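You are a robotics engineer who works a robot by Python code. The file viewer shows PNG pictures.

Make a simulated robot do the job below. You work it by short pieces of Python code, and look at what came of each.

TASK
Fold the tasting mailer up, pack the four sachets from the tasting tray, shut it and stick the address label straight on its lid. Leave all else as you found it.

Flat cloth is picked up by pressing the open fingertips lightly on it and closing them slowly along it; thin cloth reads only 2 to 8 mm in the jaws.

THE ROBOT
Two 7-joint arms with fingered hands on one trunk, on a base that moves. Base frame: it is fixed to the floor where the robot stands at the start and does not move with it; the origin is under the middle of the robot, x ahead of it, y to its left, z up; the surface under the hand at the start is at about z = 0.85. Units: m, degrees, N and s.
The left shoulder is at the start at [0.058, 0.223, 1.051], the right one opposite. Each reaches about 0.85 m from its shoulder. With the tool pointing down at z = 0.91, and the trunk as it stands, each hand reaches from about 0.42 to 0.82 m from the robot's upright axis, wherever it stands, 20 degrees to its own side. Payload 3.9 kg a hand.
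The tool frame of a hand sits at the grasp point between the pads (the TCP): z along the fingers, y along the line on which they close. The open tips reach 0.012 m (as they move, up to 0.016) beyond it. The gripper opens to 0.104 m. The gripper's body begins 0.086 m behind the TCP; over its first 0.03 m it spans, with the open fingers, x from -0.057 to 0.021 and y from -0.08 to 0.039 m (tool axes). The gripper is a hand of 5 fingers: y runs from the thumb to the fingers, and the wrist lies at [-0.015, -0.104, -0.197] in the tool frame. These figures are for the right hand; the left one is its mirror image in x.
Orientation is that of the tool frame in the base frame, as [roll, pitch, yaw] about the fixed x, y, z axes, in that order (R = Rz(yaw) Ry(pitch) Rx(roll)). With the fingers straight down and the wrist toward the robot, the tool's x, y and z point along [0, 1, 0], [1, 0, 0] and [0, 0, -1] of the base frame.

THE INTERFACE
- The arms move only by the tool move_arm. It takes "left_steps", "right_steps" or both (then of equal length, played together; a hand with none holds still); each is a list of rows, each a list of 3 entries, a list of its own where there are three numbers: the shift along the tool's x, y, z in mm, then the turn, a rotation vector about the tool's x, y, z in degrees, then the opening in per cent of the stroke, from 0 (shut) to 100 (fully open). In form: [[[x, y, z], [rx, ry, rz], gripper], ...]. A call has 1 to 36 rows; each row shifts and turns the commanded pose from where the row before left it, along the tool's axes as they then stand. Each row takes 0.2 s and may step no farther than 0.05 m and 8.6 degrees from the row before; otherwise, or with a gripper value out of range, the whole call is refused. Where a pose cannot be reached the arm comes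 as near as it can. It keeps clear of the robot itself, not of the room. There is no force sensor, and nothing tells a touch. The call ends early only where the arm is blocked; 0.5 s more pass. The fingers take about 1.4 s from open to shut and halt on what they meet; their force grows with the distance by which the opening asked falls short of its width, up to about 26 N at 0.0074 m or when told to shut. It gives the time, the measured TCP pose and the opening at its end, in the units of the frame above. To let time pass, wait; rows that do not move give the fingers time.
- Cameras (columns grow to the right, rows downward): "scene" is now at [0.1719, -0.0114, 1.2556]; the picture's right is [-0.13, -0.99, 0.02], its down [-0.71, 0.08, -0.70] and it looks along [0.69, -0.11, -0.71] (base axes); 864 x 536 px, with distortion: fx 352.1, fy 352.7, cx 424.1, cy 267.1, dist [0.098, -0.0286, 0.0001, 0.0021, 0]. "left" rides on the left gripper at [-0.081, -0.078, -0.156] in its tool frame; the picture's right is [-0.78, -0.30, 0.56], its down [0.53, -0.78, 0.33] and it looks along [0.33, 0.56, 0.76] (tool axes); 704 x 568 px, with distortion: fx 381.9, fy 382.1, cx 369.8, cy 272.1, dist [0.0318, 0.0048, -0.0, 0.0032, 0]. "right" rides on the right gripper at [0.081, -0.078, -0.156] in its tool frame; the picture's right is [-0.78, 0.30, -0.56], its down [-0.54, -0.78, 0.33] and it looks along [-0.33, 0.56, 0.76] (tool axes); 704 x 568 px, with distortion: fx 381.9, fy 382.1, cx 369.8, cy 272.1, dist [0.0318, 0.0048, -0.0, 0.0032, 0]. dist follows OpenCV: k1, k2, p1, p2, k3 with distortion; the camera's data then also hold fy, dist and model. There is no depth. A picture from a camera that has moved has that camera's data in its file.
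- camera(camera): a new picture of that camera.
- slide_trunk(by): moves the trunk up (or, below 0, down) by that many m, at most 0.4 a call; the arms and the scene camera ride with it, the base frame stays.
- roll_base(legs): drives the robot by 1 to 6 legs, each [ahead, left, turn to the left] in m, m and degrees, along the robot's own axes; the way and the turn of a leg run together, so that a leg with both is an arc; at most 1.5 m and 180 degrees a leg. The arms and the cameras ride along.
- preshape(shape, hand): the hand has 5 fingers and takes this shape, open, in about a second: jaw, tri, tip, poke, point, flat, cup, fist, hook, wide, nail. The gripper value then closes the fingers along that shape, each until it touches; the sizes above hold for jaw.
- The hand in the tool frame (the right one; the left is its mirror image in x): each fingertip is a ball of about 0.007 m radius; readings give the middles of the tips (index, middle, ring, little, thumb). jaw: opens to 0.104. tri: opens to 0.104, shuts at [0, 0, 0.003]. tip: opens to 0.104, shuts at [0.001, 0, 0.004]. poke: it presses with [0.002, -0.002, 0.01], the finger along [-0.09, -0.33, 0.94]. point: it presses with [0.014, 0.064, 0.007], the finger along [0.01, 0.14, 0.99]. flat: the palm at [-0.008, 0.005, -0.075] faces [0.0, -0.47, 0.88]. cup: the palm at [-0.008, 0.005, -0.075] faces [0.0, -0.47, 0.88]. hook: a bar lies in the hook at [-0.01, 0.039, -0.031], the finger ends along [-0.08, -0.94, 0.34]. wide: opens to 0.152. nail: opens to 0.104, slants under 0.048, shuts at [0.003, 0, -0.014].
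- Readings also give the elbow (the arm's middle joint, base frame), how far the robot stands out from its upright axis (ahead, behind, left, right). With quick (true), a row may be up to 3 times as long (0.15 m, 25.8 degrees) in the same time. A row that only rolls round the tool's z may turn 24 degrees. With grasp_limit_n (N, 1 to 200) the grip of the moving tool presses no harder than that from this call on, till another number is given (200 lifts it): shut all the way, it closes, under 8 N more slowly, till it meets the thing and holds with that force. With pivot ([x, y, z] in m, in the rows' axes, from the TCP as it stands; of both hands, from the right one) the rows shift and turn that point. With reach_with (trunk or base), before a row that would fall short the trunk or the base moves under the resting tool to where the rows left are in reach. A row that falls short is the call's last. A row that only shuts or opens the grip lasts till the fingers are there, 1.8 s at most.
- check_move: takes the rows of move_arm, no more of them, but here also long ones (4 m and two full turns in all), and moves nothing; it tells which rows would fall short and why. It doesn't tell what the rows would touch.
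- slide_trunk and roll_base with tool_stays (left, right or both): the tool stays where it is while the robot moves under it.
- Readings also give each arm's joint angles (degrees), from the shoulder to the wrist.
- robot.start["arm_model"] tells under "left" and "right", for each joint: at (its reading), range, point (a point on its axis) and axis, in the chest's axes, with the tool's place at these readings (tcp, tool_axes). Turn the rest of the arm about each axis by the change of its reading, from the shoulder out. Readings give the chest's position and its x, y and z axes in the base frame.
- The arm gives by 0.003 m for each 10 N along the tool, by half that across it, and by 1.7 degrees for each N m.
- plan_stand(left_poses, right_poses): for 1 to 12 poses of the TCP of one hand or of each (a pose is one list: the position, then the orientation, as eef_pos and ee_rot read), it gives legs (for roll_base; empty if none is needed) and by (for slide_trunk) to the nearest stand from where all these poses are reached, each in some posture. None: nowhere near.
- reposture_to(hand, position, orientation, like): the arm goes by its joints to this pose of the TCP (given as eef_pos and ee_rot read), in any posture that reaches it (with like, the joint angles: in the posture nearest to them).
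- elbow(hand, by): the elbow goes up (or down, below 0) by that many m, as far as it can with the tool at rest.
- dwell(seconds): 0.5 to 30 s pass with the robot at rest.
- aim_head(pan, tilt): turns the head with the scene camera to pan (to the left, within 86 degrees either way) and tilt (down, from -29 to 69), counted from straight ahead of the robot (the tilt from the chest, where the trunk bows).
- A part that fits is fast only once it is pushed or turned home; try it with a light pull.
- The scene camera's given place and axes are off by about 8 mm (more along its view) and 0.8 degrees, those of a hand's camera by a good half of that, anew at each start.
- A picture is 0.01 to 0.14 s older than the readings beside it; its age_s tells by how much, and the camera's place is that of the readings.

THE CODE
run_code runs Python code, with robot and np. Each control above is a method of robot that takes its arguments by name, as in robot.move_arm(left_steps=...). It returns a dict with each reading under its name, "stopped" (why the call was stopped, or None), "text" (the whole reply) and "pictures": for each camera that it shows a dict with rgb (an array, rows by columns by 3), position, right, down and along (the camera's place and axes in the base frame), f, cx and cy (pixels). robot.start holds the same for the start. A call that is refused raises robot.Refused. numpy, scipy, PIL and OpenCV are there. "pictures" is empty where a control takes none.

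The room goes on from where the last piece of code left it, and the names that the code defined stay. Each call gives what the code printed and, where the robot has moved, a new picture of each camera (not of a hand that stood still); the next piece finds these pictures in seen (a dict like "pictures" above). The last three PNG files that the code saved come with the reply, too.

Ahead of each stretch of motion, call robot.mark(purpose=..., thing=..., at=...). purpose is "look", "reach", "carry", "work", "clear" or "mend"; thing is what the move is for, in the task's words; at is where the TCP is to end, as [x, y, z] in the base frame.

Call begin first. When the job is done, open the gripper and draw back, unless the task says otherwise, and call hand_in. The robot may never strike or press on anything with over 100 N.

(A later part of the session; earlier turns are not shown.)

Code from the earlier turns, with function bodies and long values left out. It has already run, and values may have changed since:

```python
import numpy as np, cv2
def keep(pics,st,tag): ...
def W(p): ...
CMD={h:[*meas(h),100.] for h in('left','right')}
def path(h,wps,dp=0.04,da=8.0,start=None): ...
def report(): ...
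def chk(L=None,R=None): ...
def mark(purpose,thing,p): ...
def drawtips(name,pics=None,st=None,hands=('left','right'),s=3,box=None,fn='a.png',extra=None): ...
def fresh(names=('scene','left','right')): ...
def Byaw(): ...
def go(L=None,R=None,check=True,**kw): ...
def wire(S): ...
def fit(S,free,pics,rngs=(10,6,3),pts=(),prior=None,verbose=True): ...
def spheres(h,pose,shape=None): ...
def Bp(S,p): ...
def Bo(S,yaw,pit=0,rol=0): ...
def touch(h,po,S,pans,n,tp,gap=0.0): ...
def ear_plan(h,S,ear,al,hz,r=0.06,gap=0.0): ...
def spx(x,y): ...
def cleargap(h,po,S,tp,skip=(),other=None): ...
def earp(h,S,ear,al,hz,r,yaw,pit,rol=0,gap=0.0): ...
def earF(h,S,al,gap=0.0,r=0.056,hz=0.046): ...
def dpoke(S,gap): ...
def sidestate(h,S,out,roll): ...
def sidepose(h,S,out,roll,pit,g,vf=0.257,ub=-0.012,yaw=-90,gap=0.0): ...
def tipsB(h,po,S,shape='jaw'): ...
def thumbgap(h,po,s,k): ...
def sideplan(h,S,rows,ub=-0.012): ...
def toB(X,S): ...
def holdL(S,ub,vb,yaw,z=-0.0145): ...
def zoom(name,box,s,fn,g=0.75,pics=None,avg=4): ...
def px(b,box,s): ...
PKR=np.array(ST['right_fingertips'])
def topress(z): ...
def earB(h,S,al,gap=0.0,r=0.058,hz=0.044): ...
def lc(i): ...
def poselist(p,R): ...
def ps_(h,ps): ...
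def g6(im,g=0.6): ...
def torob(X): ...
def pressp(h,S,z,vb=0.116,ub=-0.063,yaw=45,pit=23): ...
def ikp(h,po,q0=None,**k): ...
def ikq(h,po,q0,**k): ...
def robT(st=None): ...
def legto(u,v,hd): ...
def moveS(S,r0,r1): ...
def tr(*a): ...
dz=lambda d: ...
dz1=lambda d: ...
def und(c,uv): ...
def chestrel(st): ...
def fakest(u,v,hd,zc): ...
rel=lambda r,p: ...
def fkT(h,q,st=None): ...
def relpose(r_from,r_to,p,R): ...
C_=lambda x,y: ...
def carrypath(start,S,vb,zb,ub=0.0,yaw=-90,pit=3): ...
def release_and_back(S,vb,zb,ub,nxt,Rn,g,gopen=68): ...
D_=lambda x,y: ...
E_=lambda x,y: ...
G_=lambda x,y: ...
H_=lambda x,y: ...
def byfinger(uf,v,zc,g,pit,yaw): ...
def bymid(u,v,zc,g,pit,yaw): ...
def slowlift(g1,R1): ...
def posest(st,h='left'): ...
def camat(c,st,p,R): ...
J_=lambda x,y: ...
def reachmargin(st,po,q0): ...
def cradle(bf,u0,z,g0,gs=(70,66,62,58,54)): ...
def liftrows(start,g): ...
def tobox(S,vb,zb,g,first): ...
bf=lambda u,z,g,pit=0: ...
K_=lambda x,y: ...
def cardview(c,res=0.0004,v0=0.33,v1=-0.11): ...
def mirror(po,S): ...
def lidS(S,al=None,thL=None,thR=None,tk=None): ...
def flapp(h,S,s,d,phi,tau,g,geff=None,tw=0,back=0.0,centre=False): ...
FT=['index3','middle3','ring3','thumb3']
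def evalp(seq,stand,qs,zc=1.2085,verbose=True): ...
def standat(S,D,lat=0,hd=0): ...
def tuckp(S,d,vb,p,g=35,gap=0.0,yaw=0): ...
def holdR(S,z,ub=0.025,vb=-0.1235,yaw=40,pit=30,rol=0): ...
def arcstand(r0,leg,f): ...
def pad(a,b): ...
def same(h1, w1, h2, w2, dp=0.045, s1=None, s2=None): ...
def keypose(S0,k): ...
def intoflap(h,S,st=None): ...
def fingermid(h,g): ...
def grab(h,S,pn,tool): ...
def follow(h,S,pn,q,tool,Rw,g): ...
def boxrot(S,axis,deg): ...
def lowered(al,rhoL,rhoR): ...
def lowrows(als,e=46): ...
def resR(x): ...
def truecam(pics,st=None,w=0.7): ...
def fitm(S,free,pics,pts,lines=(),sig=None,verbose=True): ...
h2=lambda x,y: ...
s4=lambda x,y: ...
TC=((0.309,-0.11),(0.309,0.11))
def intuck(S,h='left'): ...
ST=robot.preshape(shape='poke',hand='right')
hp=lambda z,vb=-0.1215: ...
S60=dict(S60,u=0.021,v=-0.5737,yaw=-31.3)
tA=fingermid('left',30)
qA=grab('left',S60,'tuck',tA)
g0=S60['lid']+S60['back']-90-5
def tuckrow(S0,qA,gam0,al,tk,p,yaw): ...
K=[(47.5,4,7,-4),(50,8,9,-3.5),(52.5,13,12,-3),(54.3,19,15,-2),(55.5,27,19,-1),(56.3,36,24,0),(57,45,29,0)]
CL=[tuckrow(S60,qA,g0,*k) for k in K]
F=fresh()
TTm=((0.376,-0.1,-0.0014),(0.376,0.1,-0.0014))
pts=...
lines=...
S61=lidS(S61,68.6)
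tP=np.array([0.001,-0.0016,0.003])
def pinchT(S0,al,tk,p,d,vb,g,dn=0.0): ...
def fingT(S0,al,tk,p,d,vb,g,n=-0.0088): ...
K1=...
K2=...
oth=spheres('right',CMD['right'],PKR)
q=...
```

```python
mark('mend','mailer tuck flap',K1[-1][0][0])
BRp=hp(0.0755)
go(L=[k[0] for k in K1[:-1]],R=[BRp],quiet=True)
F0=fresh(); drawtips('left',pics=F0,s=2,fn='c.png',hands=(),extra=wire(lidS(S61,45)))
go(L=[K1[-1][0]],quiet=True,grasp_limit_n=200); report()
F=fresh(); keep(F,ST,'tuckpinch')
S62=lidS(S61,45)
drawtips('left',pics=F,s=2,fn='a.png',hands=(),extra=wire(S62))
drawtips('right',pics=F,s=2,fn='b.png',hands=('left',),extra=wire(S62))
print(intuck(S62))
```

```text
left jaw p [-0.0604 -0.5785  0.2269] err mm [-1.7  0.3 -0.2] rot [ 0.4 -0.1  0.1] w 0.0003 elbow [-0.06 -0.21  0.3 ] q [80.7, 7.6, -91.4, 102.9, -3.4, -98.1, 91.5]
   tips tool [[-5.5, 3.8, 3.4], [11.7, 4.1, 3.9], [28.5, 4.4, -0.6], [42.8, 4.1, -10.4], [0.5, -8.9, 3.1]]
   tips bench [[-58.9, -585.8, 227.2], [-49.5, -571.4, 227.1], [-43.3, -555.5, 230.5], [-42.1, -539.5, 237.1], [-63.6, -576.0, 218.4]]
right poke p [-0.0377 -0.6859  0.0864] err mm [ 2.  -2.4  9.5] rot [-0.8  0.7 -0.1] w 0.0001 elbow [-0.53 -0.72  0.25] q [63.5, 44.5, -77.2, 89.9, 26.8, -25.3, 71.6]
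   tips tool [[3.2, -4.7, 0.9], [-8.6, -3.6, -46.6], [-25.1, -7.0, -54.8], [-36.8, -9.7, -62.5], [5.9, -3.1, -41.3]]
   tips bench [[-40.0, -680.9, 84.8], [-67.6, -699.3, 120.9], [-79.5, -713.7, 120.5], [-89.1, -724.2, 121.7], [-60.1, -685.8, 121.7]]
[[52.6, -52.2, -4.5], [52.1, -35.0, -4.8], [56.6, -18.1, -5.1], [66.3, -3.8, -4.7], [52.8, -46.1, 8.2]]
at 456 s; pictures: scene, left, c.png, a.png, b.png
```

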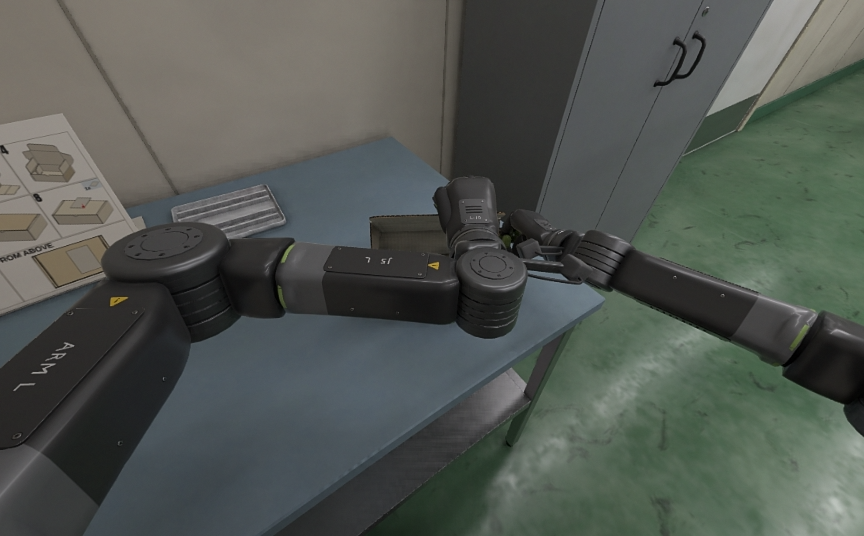

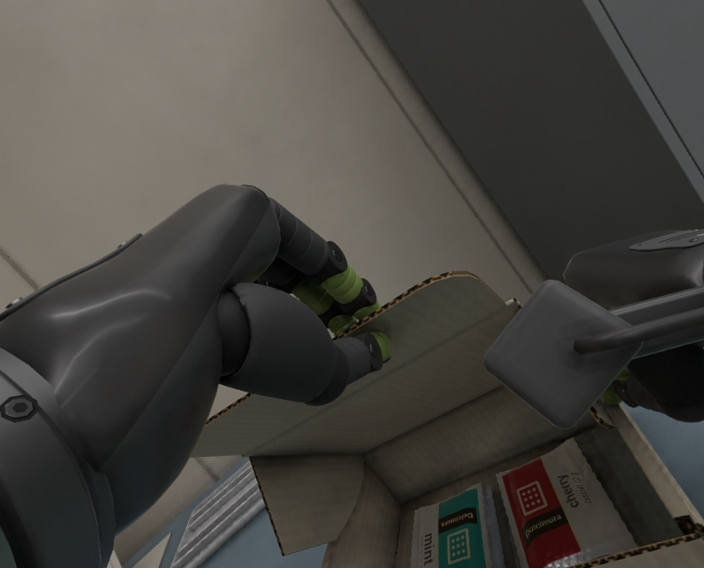

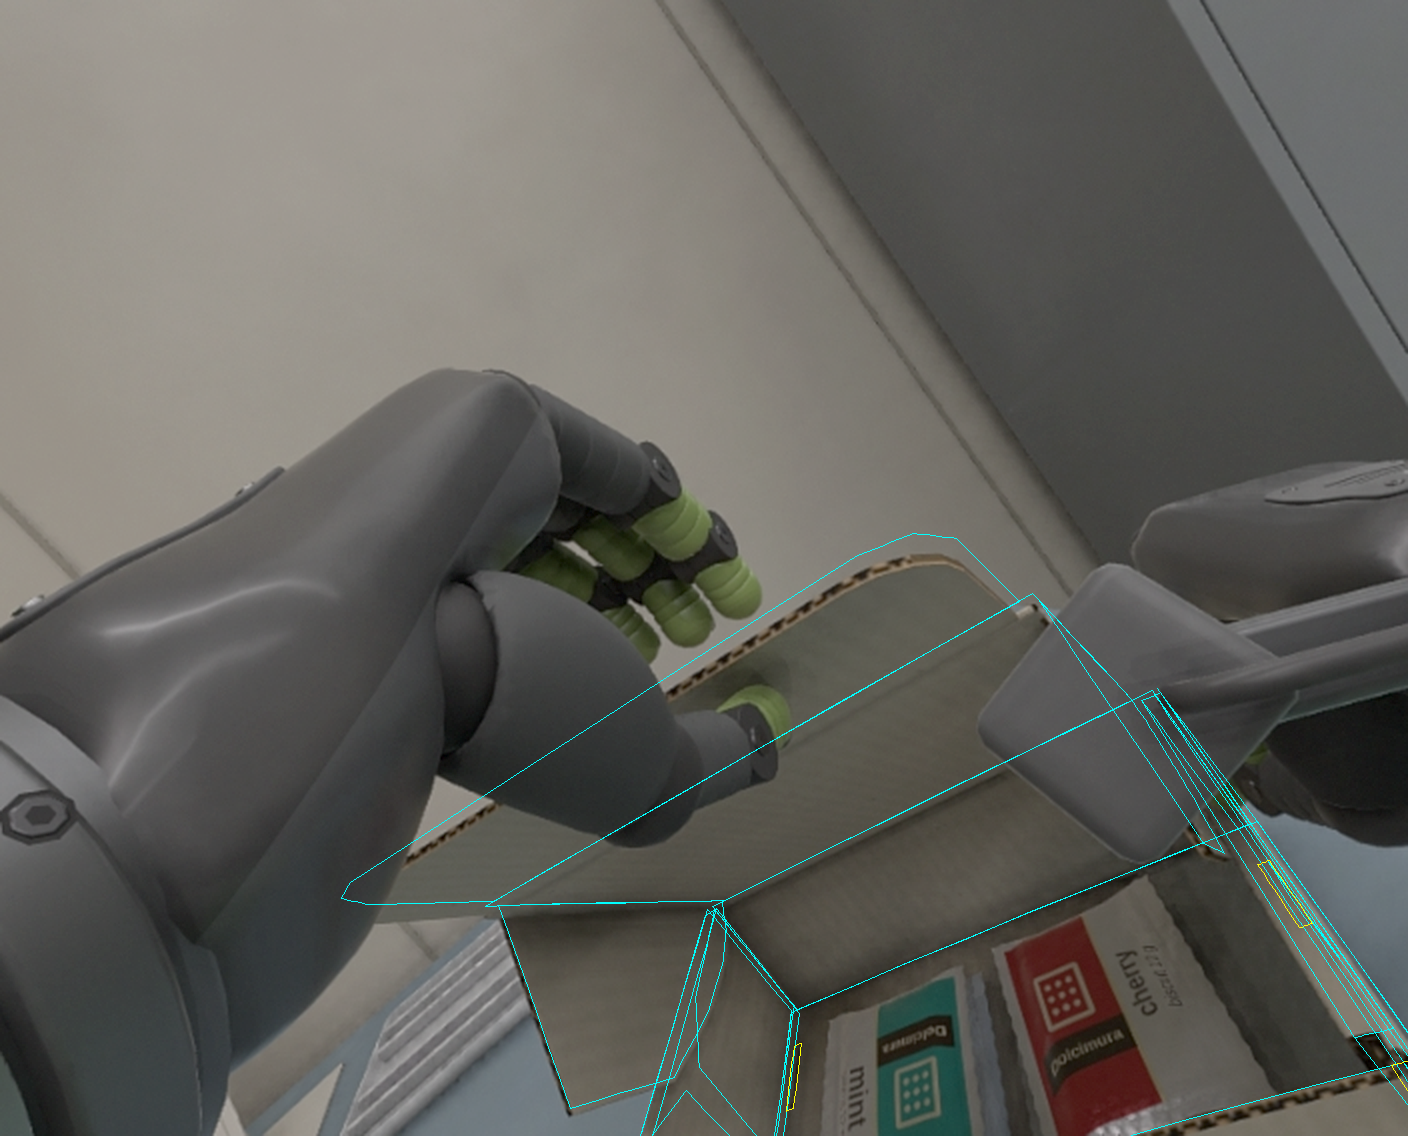

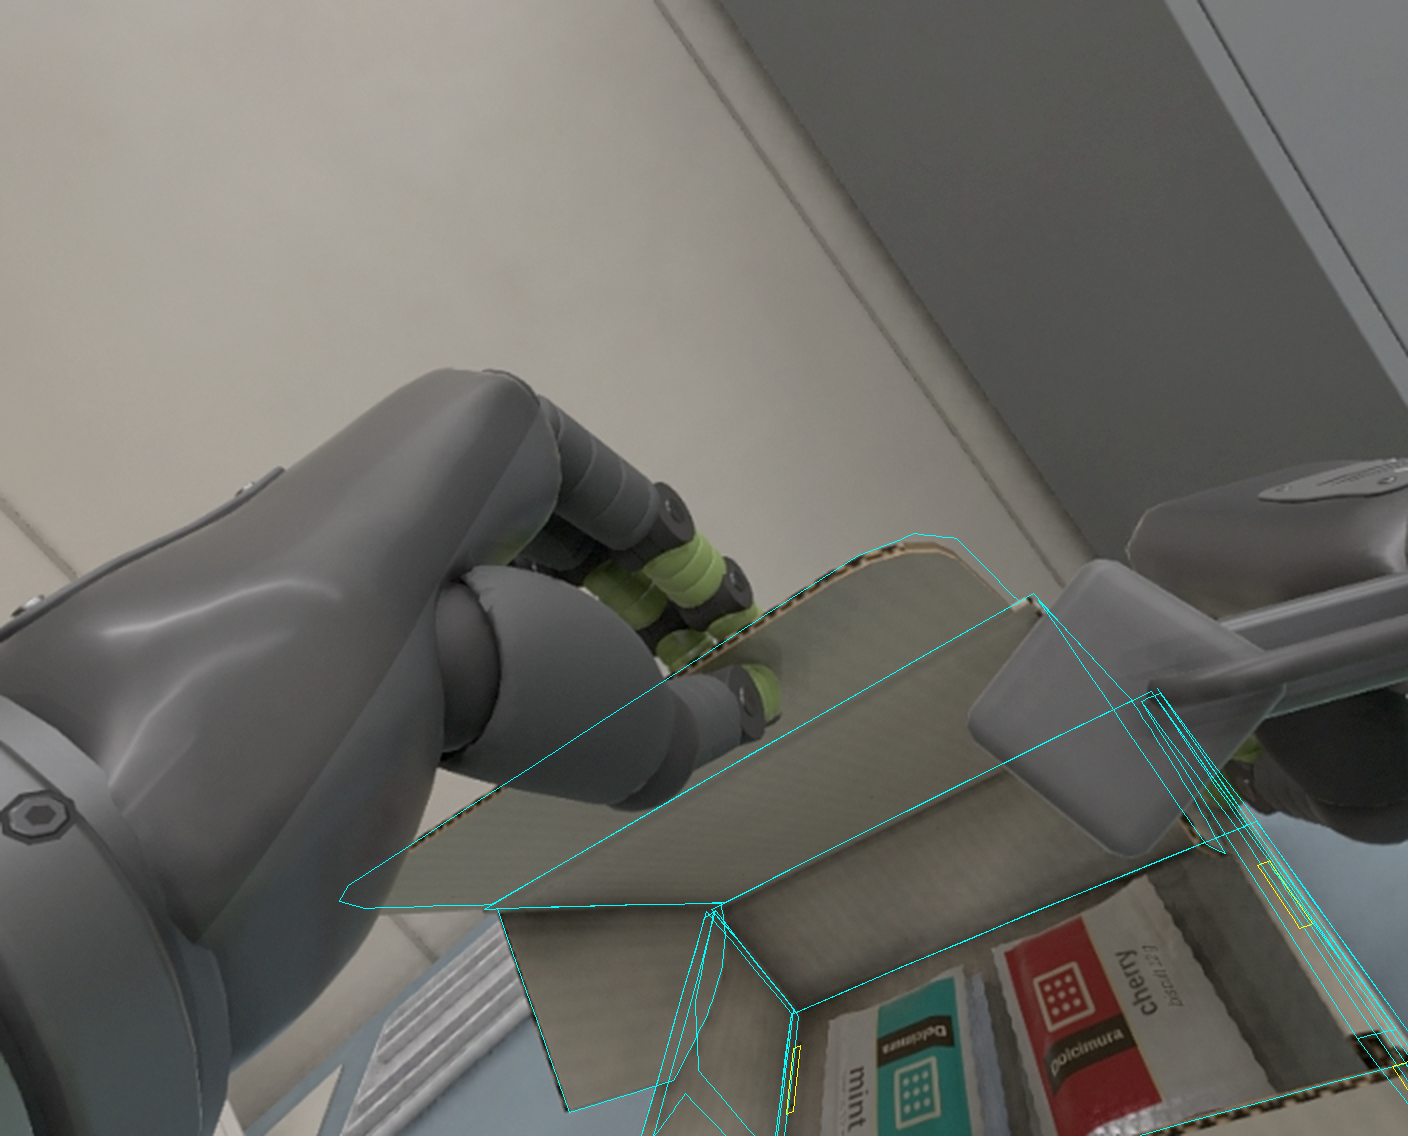

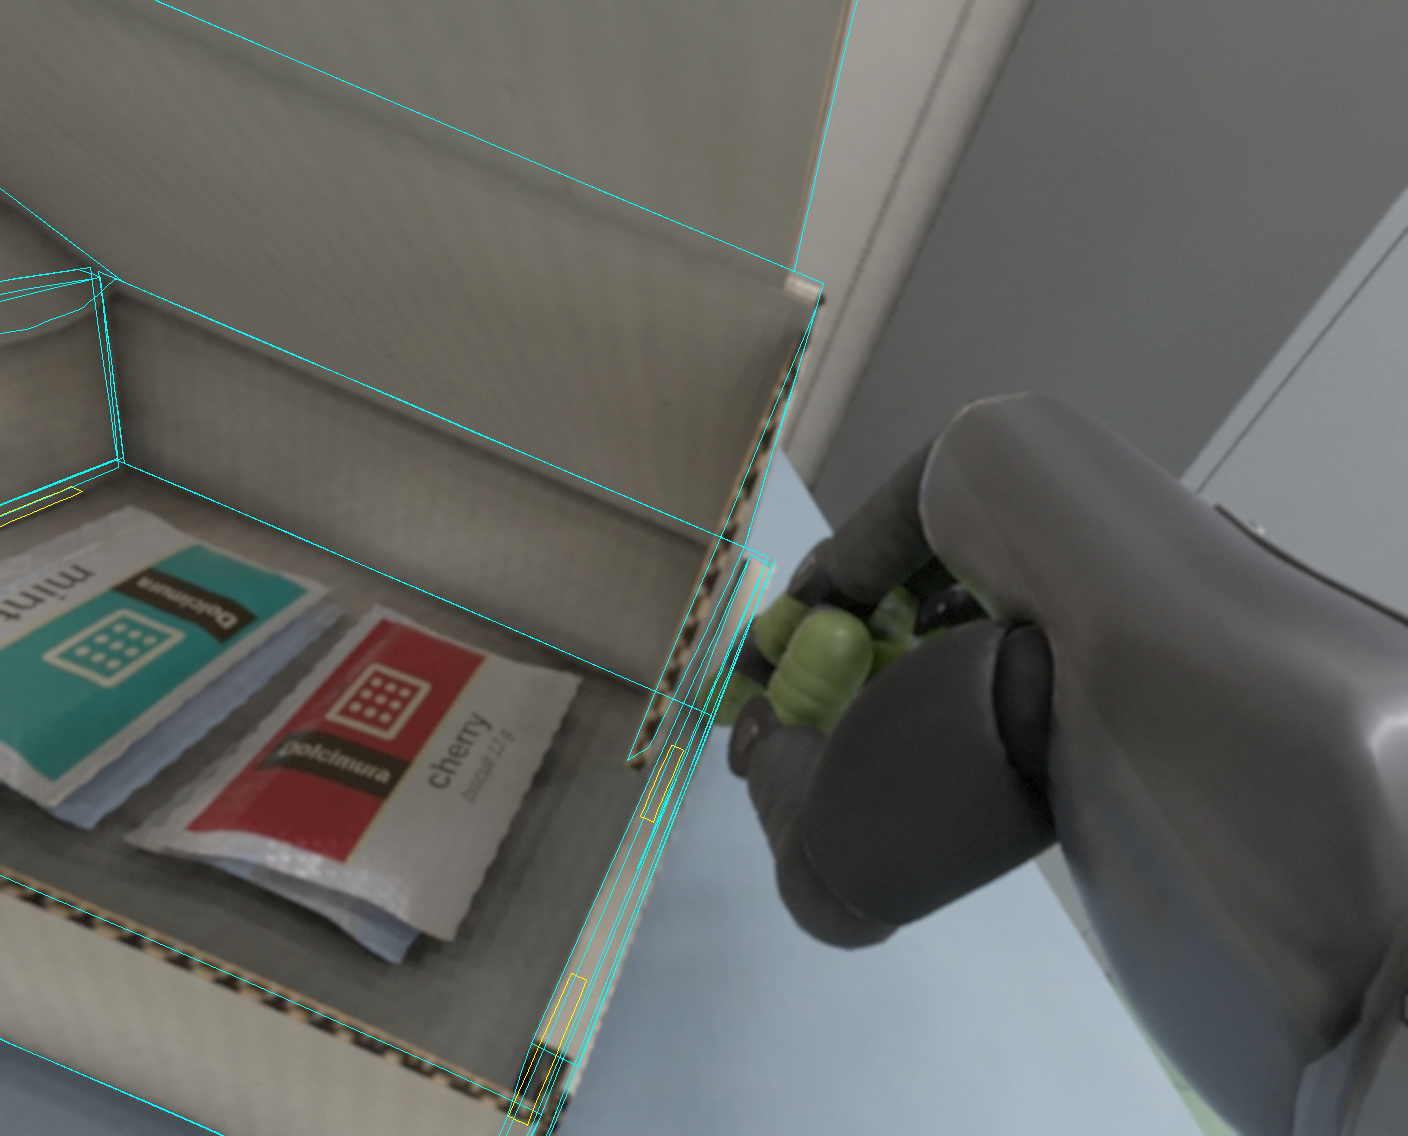

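```python
K2=[(pinchT(S61,al,tk,p,0.052,-0.045,0),al,tk) for al,tk,p in [(45,1,53,),(44.8,3,60),(44.5,6,67),(44.2,10,74),(44,16,80)]]
mark('work','mailer tuck flap',fingT(S61,68,100,52,0.045,-0.045,30)[0])
go(L=[k[0] for k in K2],quiet=True); report()
F=fresh(); keep(F,ST,'tucklead')
S63=lidS(S61,44,None,None,16)
drawtips('left',pics=F,s=2,fn='a.png',hands=(),extra=wire(S63))
drawtips('right',pics=F,s=2,fn='b.png',hands=('left',),extra=wire(S63))
drawtips('scene',pics=F,s=4,box=(300,120,570,350),fn='c.png',extra=wire(S63))
print(intuck(S63))
```

```text
left jaw p [-0.069  -0.5736  0.2184] err mm [-3.4  1.   1.2] rot [ 0.4 -0.7  0.9] w 0.0002 elbow [-0.08 -0.21  0.24] q [71.3, 5.4, -106.5, 93.3, -46.0, -102.1, 101.3]
   tips tool [[-2.2, 3.8, 3.5], [13.8, 3.2, 3.3], [27.4, 4.9, 1.2], [43.9, 7.0, -10.0], [0.9, -8.7, 1.7]]
   tips bench [[-66.7, -577.7, 221.5], [-58.4, -564.0, 221.1], [-52.7, -551.5, 223.4], [-53.1, -531.9, 227.7], [-68.3, -572.8, 209.5]]
right poke p [-0.0382 -0.6859  0.0864] err mm [ 1.5 -2.4  9.5] rot [-0.8  0.6 -0. ] w 0.0001 elbow [-0.53 -0.72  0.24] q [63.2, 44.3, -77.2, 89.6, 26.6, -25.2, 71.7]
   tips tool [[3.2, -4.7, 0.9], [-8.6, -3.6, -46.6], [-25.1, -7.0, -54.8], [-36.8, -9.7, -62.5], [5.9, -3.1, -41.3]]
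   tips bench [[-40.6, -680.9, 84.8], [-68.1, -699.2, 120.9], [-80.0, -713.6, 120.6], [-89.7, -724.0, 121.8], [-60.6, -685.7, 121.8]]
[[56.9, -49.2, -4.9], [56.8, -33.2, -4.6], [59.2, -19.6, -5.8], [70.4, -3.0, -4.3], [54.4, -45.9, 7.4]]
at 457 s; pictures: scene, left, a.png, b.png, c.png
```

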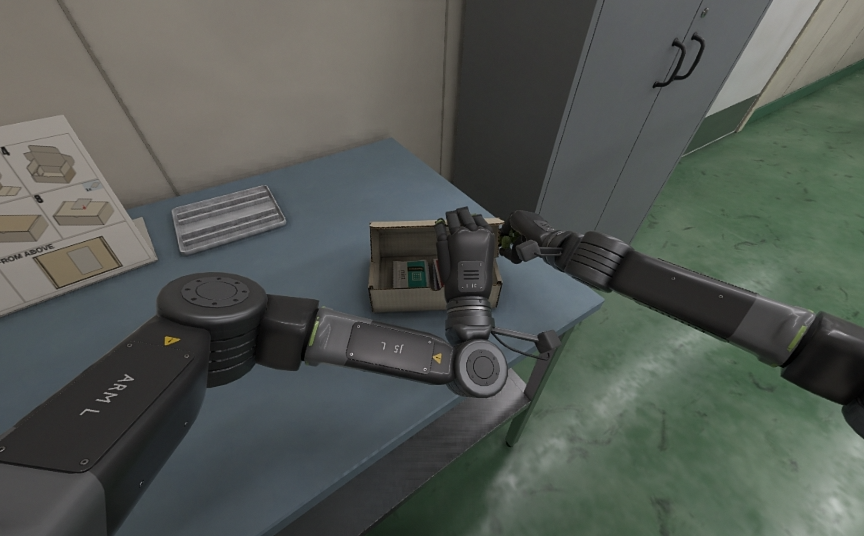

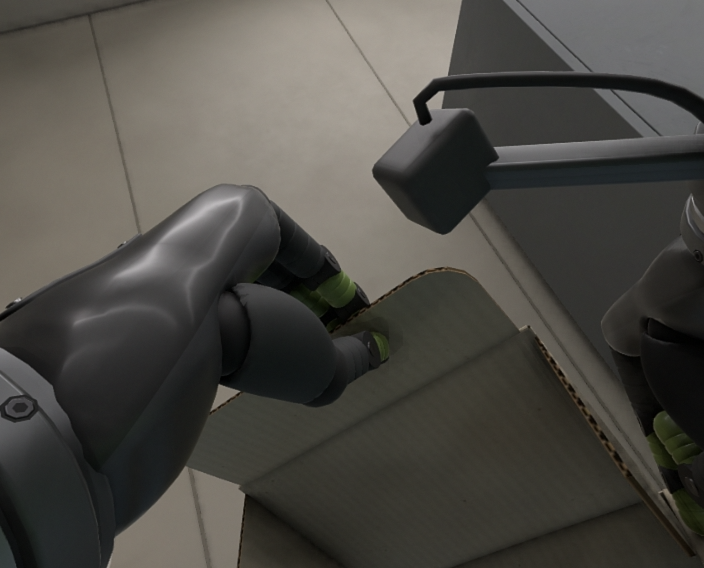

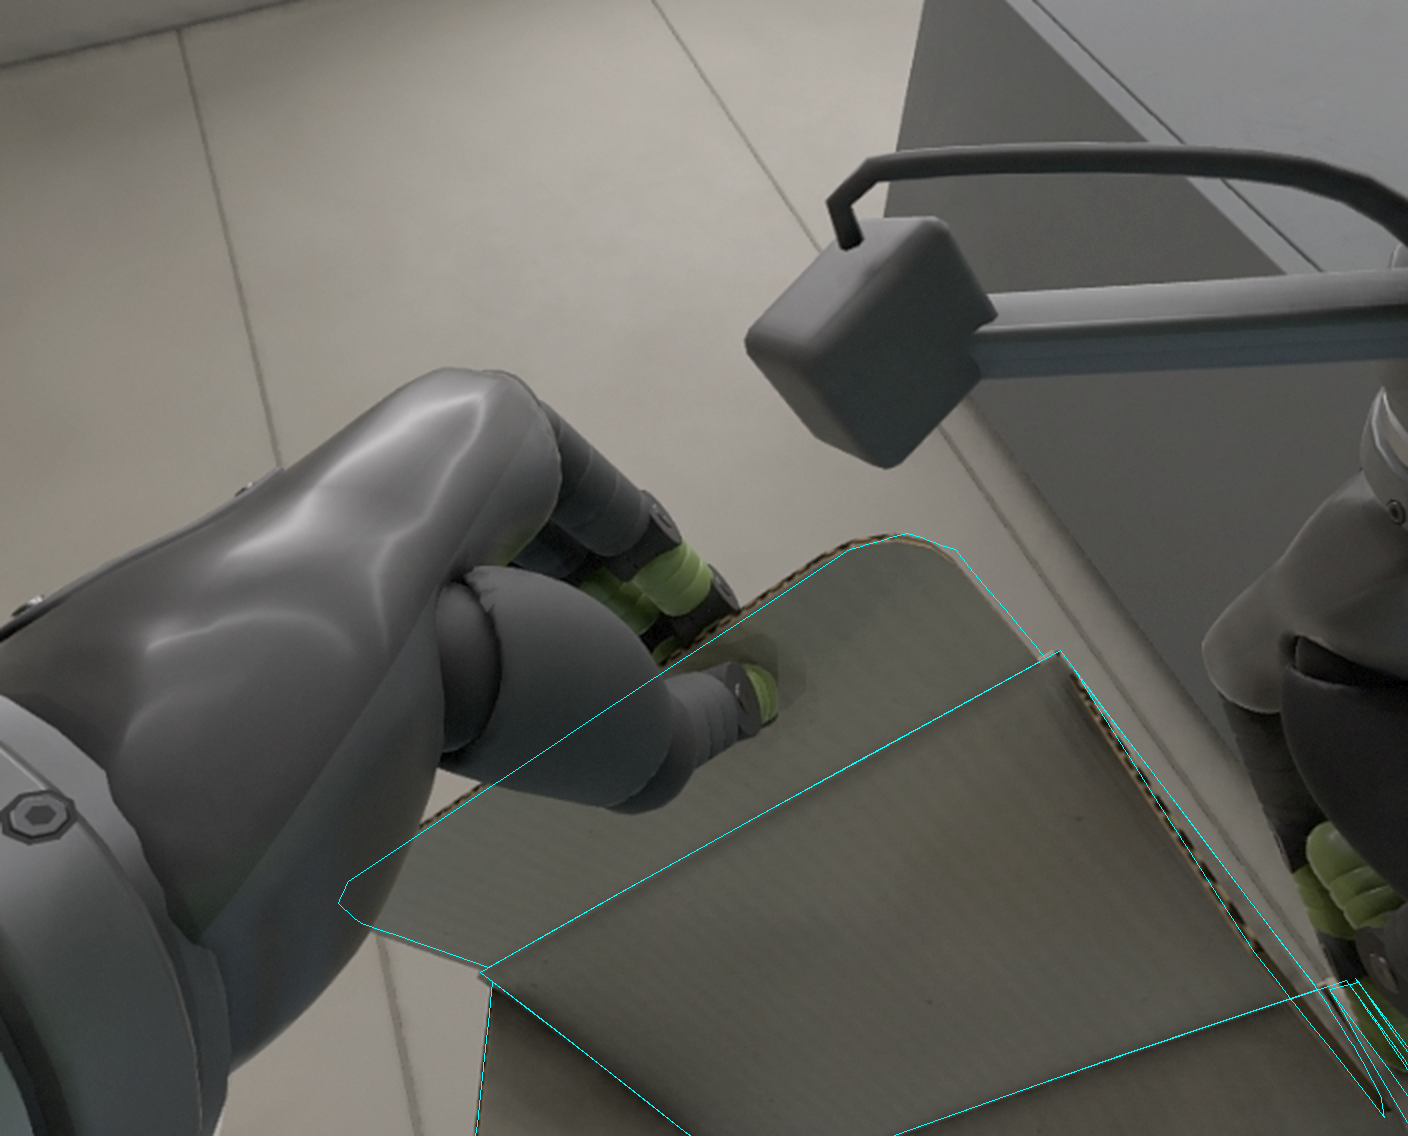

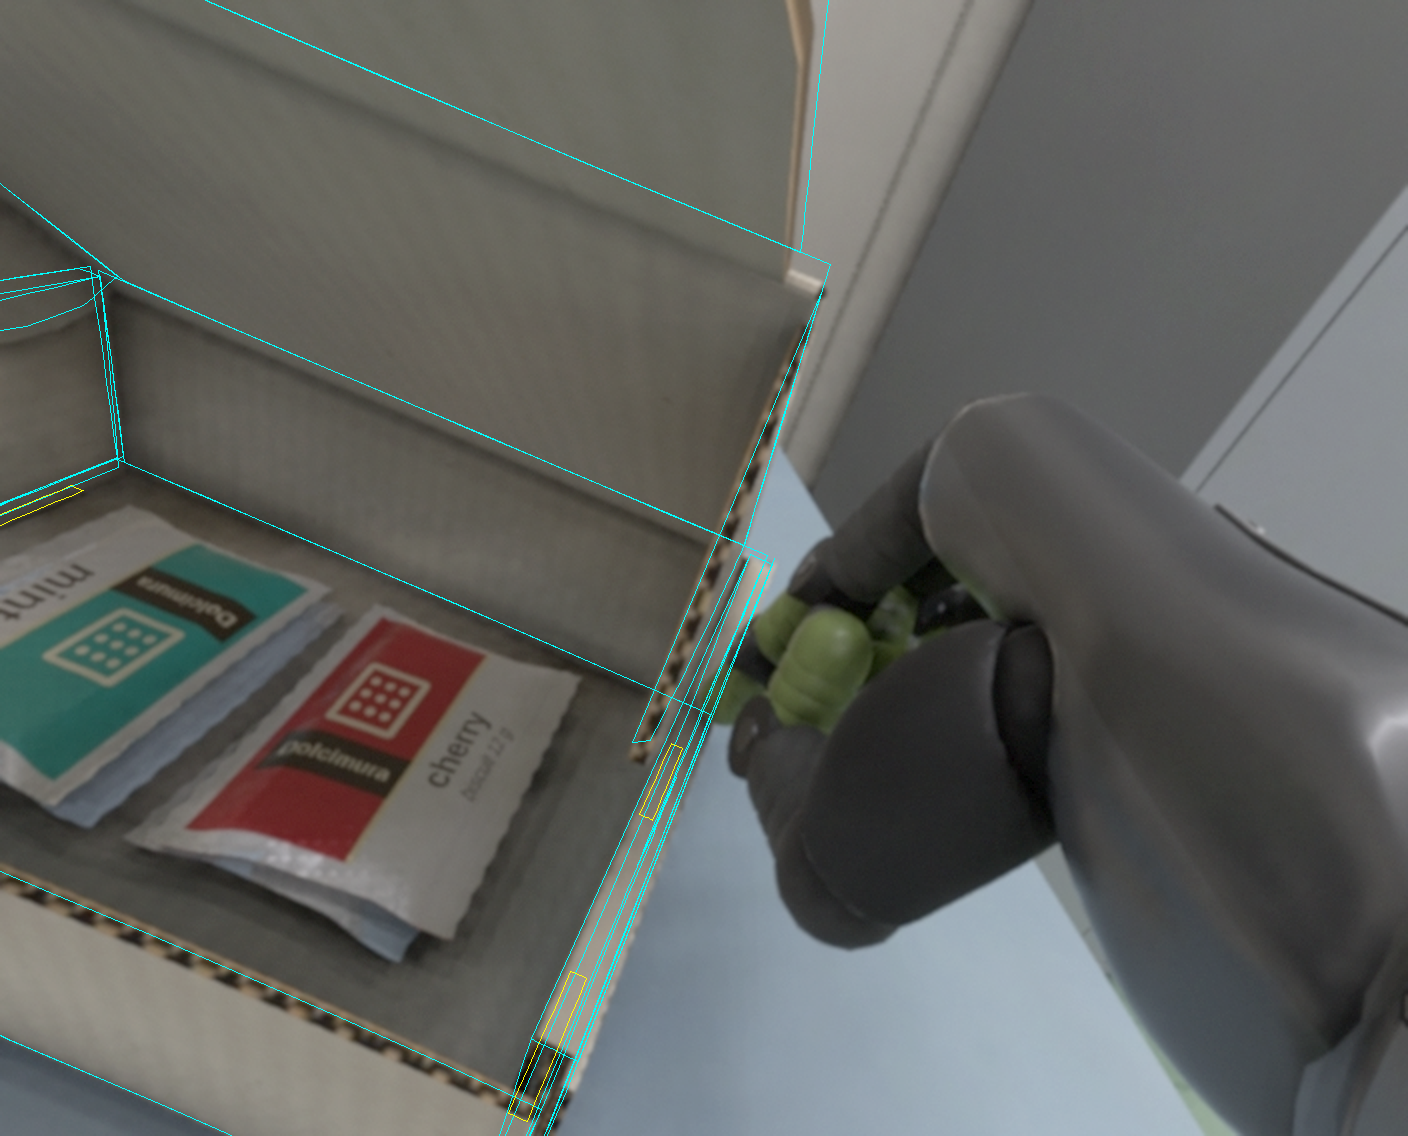

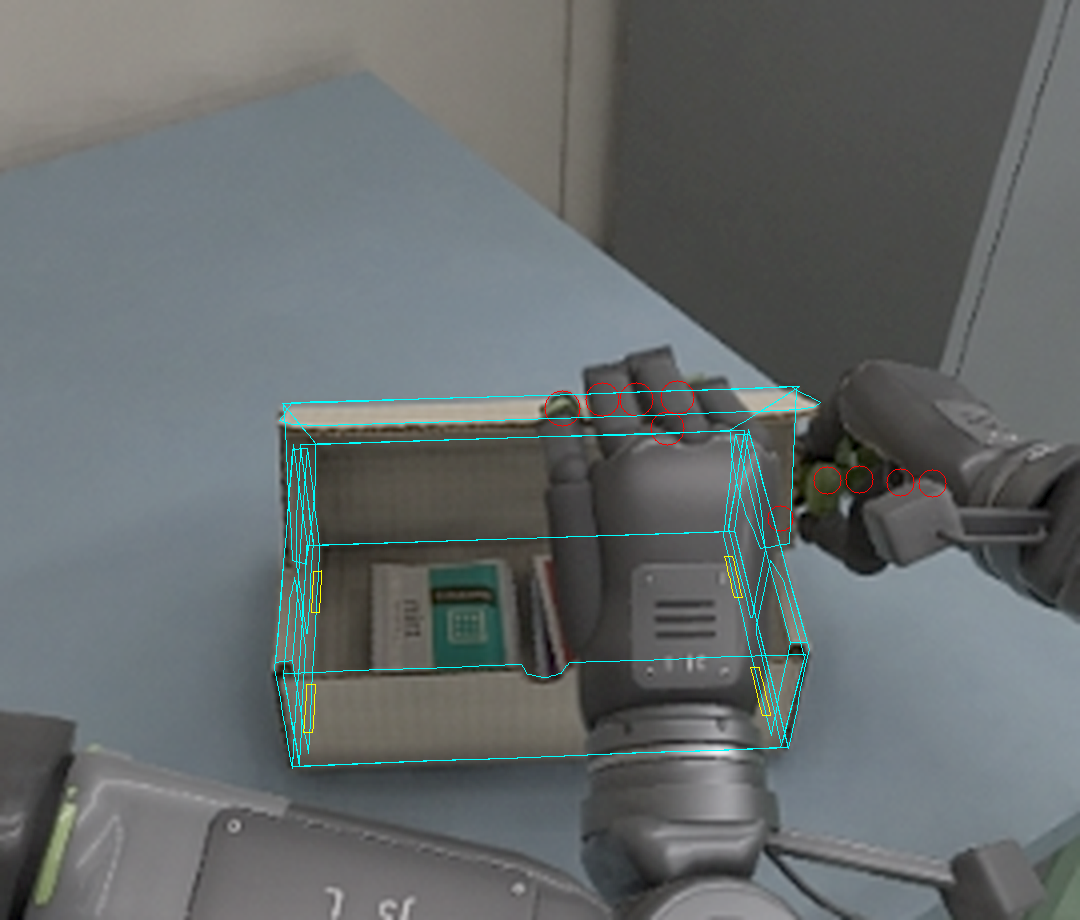

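```python
import inspect
F=fresh()
print(report())
zoom('scene',(300,120,570,350),4,'a.png')
```

```text
left jaw p [-0.069  -0.5736  0.2184] err mm [-3.4  1.   1.2] rot [ 0.4 -0.7  0.9] w 0.0002 elbow [-0.08 -0.21  0.24] q [71.3, 5.4, -106.5, 93.3, -46.0, -102.1, 101.3]
   tips tool [[-2.2, 3.8, 3.5], [13.8, 3.2, 3.3], [27.4, 4.9, 1.2], [43.9, 7.0, -10.0], [0.9, -8.7, 1.7]]
   tips bench [[-66.7, -577.7, 221.5], [-58.4, -564.0, 221.1], [-52.7, -551.5, 223.4], [-53.1, -531.9, 227.7], [-68.3, -572.8, 209.5]]
right poke p [-0.0382 -0.6859  0.0864] err mm [ 1.5 -2.4  9.5] rot [-0.8  0.6 -0. ] w 0.0001 elbow [-0.53 -0.72  0.24] q [63.2, 44.3, -77.2, 89.6, 26.6, -25.2, 71.7]
   tips tool [[3.2, -4.7, 0.9], [-8.6, -3.6, -46.6], [-25.1, -7.0, -54.8], [-36.8, -9.7, -62.5], [5.9, -3.1, -41.3]]
   tips bench [[-40.6, -680.9, 84.8], [-68.1, -699.2, 120.9], [-80.0, -713.6, 120.6], [-89.7, -724.0, 121.8], [-60.6, -685.7, 121.8]]
None
at 457 s; pictures: a.png
```

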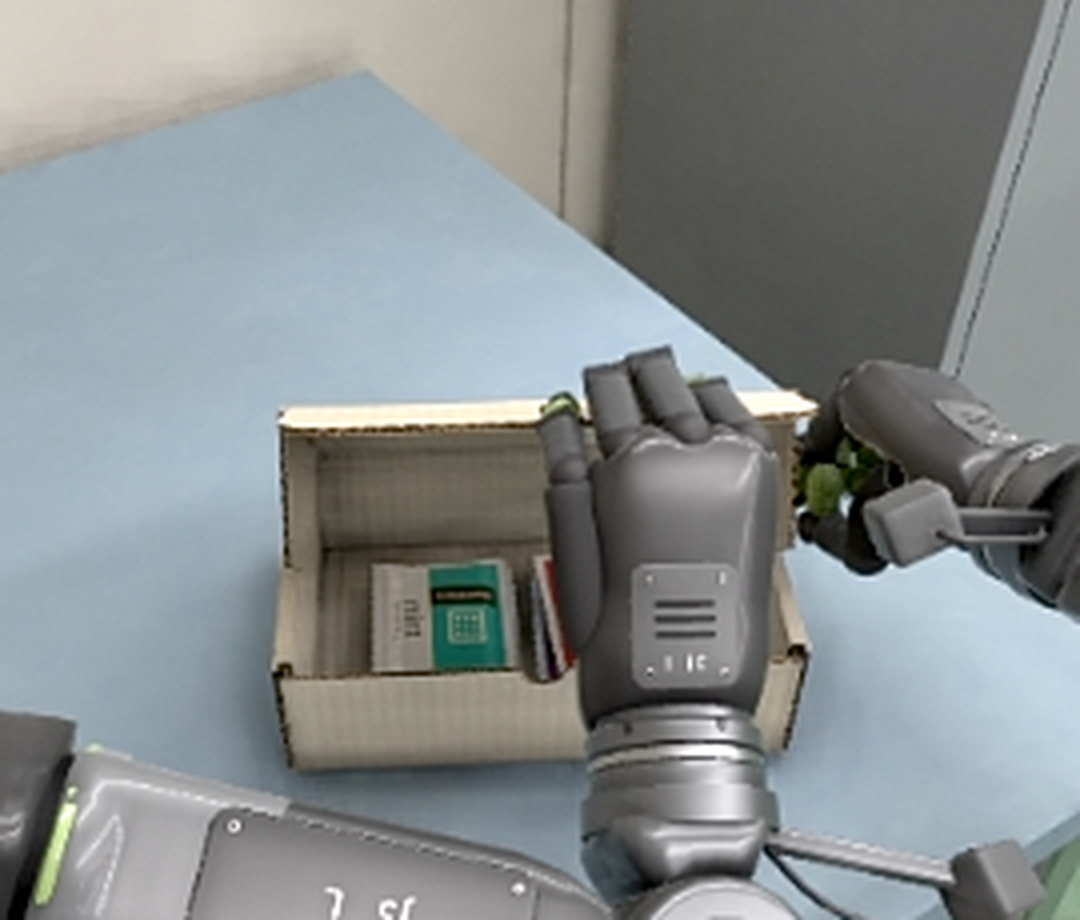

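```python
print(S61)
drawtips('left',pics=F,s=2,fn='a.png',extra=wire(S63))
drawtips('right',pics=F,s=2,fn='b.png',extra=wire(S63))
for tk in (16,30,42,55,68):
    p=pinchT(S61,43,tk,81,0.052,-0.045,0)
    print(tk,np.round(toB(W(p[0]),S61),4))
```

```text
{'u': 0.0225, 'v': -0.574, 'z': np.float64(0.002810990663883278), 'yaw': -31.1, 'pit': 0, 'rol': np.float64(0.00502144302401196), 'front': np.float64(86.75917483293689), 'back': 90, 'lid': 68.6, 'tuck': 0.0, 'earFL': 90, 'earBL': 90, 'outL': np.float64(89.86853892935507), 'stripL': 86, 'inL': 94, 'dustL': 89, 'earFR': 90, 'earBR': 90, 'outR': np.float64(91.07616302191418), 'stripR': 86, 'inR': 94, 'dustR': 90}
16 [-0.0727 -0.046   0.2198]
30 [-0.078  -0.046   0.2082]
42 [-0.0801 -0.046   0.1976]
55 [-0.0799 -0.046   0.1858]
68 [-0.0771 -0.046   0.1744]
at 457 s; pictures: a.png, b.png
```

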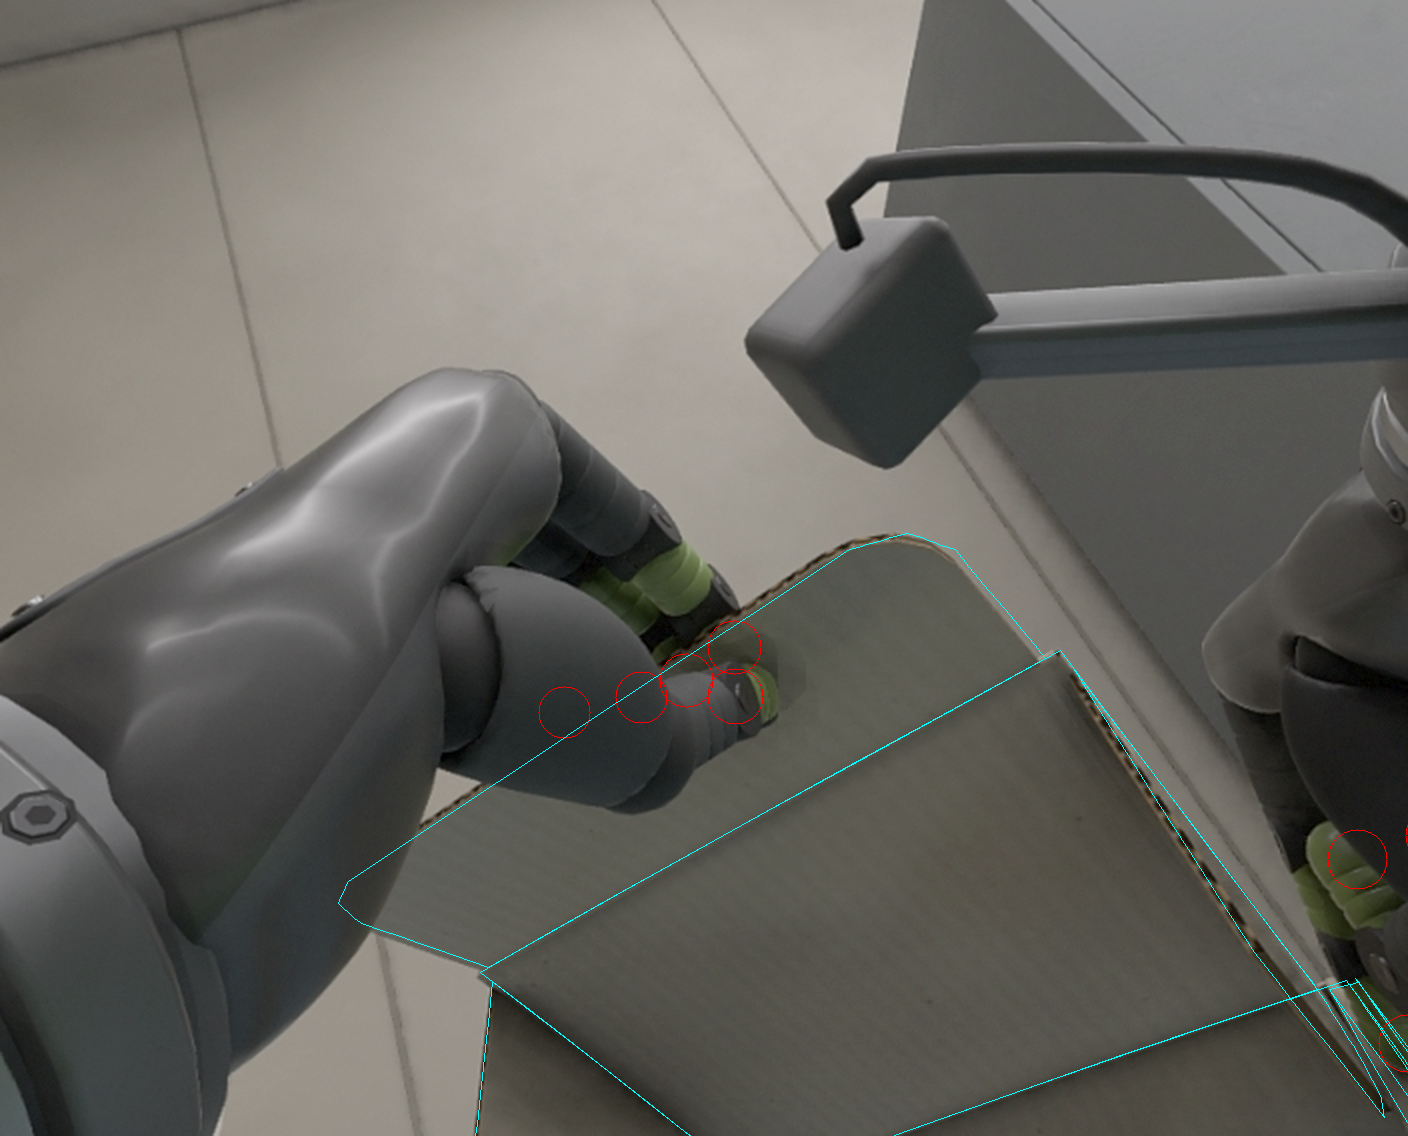

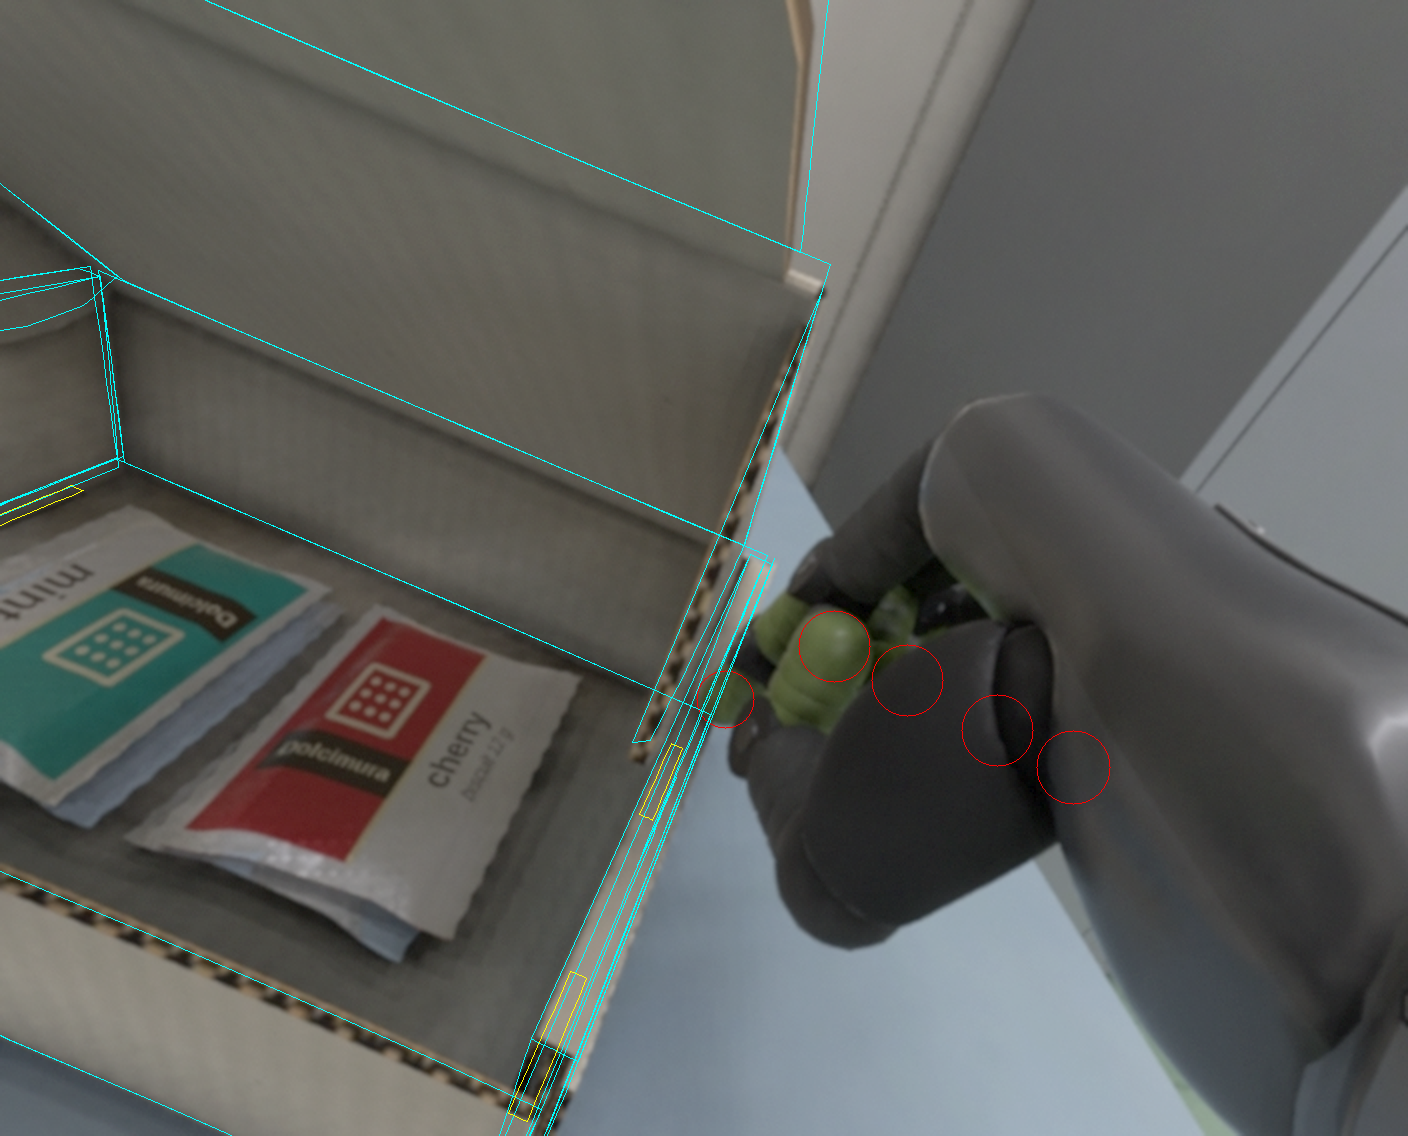

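```python
wp=[pinchT(S61,43,tk,p,0.052,-0.045,0)+[2] for tk,p in((30,81),(42,82),(55,82))]
mark('work','mailer tuck flap',wp[-1][0])
r=go(L=path('left',wp))
report()
F=fresh()
S64=lidS(S61,43,None,None,55)
drawtips('left',pics=F,s=2,fn='a.png',extra=wire(S64))
drawtips('right',pics=F,s=2,fn='b.png',extra=wire(S64))
drawtips('scene',pics=F,s=4,box=(300,120,570,350),fn='c.png',extra=wire(S64))
```

```text
t 458.9
left jaw p [-0.0768 -0.5692  0.1903] err mm [-7.1  2.9  4.5] rot [-0.3 -0.1  0.3] w 0.0002 elbow [-0.1  -0.19  0.19] q [60.4, 5.8, -100.2, 88.7, -59.3, -97.4, 99.8]
   tips tool [[-4.9, 4.2, 3.0], [11.7, 3.9, 3.8], [26.7, 5.4, -0.7], [42.5, 5.3, -11.0], [0.5, -8.2, 2.2]]
   tips bench [[-76.4, -575.3, 194.0], [-67.1, -561.5, 193.7], [-63.0, -546.4, 195.9], [-63.5, -527.6, 197.2], [-75.6, -569.3, 181.9]]
right poke p [-0.0402 -0.6865  0.0852] err mm [-0.4 -3.   8.3] rot [-0.8  0.6 -0. ] w 0.0001 elbow [-0.53 -0.71  0.25] q [63.2, 44.3, -77.2, 89.6, 26.6, -25.2, 71.6]
   tips tool [[3.2, -4.7, 0.9], [-8.6, -3.6, -46.6], [-25.1, -7.0, -54.8], [-36.8, -9.7, -62.5], [5.9, -3.1, -41.3]]
   tips bench [[-42.5, -681.5, 83.6], [-70.0, -699.8, 119.7], [-82.0, -714.2, 119.4], [-91.6, -724.6, 120.6], [-62.5, -686.3, 120.6]]
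left jaw p [-0.0768 -0.5692  0.1903] err mm [-7.1  2.9  4.5] rot [-0.3 -0.1  0.3] w 0.0002 elbow [-0.1  -0.19  0.19] q [60.4, 5.8, -100.2, 88.7, -59.3, -97.4, 99.8]
   tips tool [[-4.9, 4.2, 3.0], [11.7, 3.9, 3.8], [26.7, 5.4, -0.7], [42.5, 5.3, -11.0], [0.5, -8.2, 2.2]]
   tips bench [[-76.4, -575.3, 194.0], [-67.1, -561.5, 193.7], [-63.0, -546.4, 195.9], [-63.5, -527.6, 197.2], [-75.6, -569.3, 181.9]]
right poke p [-0.0402 -0.6865  0.0852] err mm [-0.4 -3.   8.3] rot [-0.8  0.6 -0. ] w 0.0001 elbow [-0.53 -0.71  0.25] q [63.2, 44.3, -77.2, 89.6, 26.6, -25.2, 71.6]
   tips tool [[3.2, -4.7, 0.9], [-8.6, -3.6, -46.6], [-25.1, -7.0, -54.8], [-36.8, -9.7, -62.5], [5.9, -3.1, -41.3]]
   tips bench [[-42.5, -681.5, 83.6], [-70.0, -699.8, 119.7], [-82.0, -714.2, 119.4], [-91.6, -724.6, 120.6], [-62.5, -686.3, 120.6]]
at 459 s; pictures: scene, left, a.png, b.png, c.png
```

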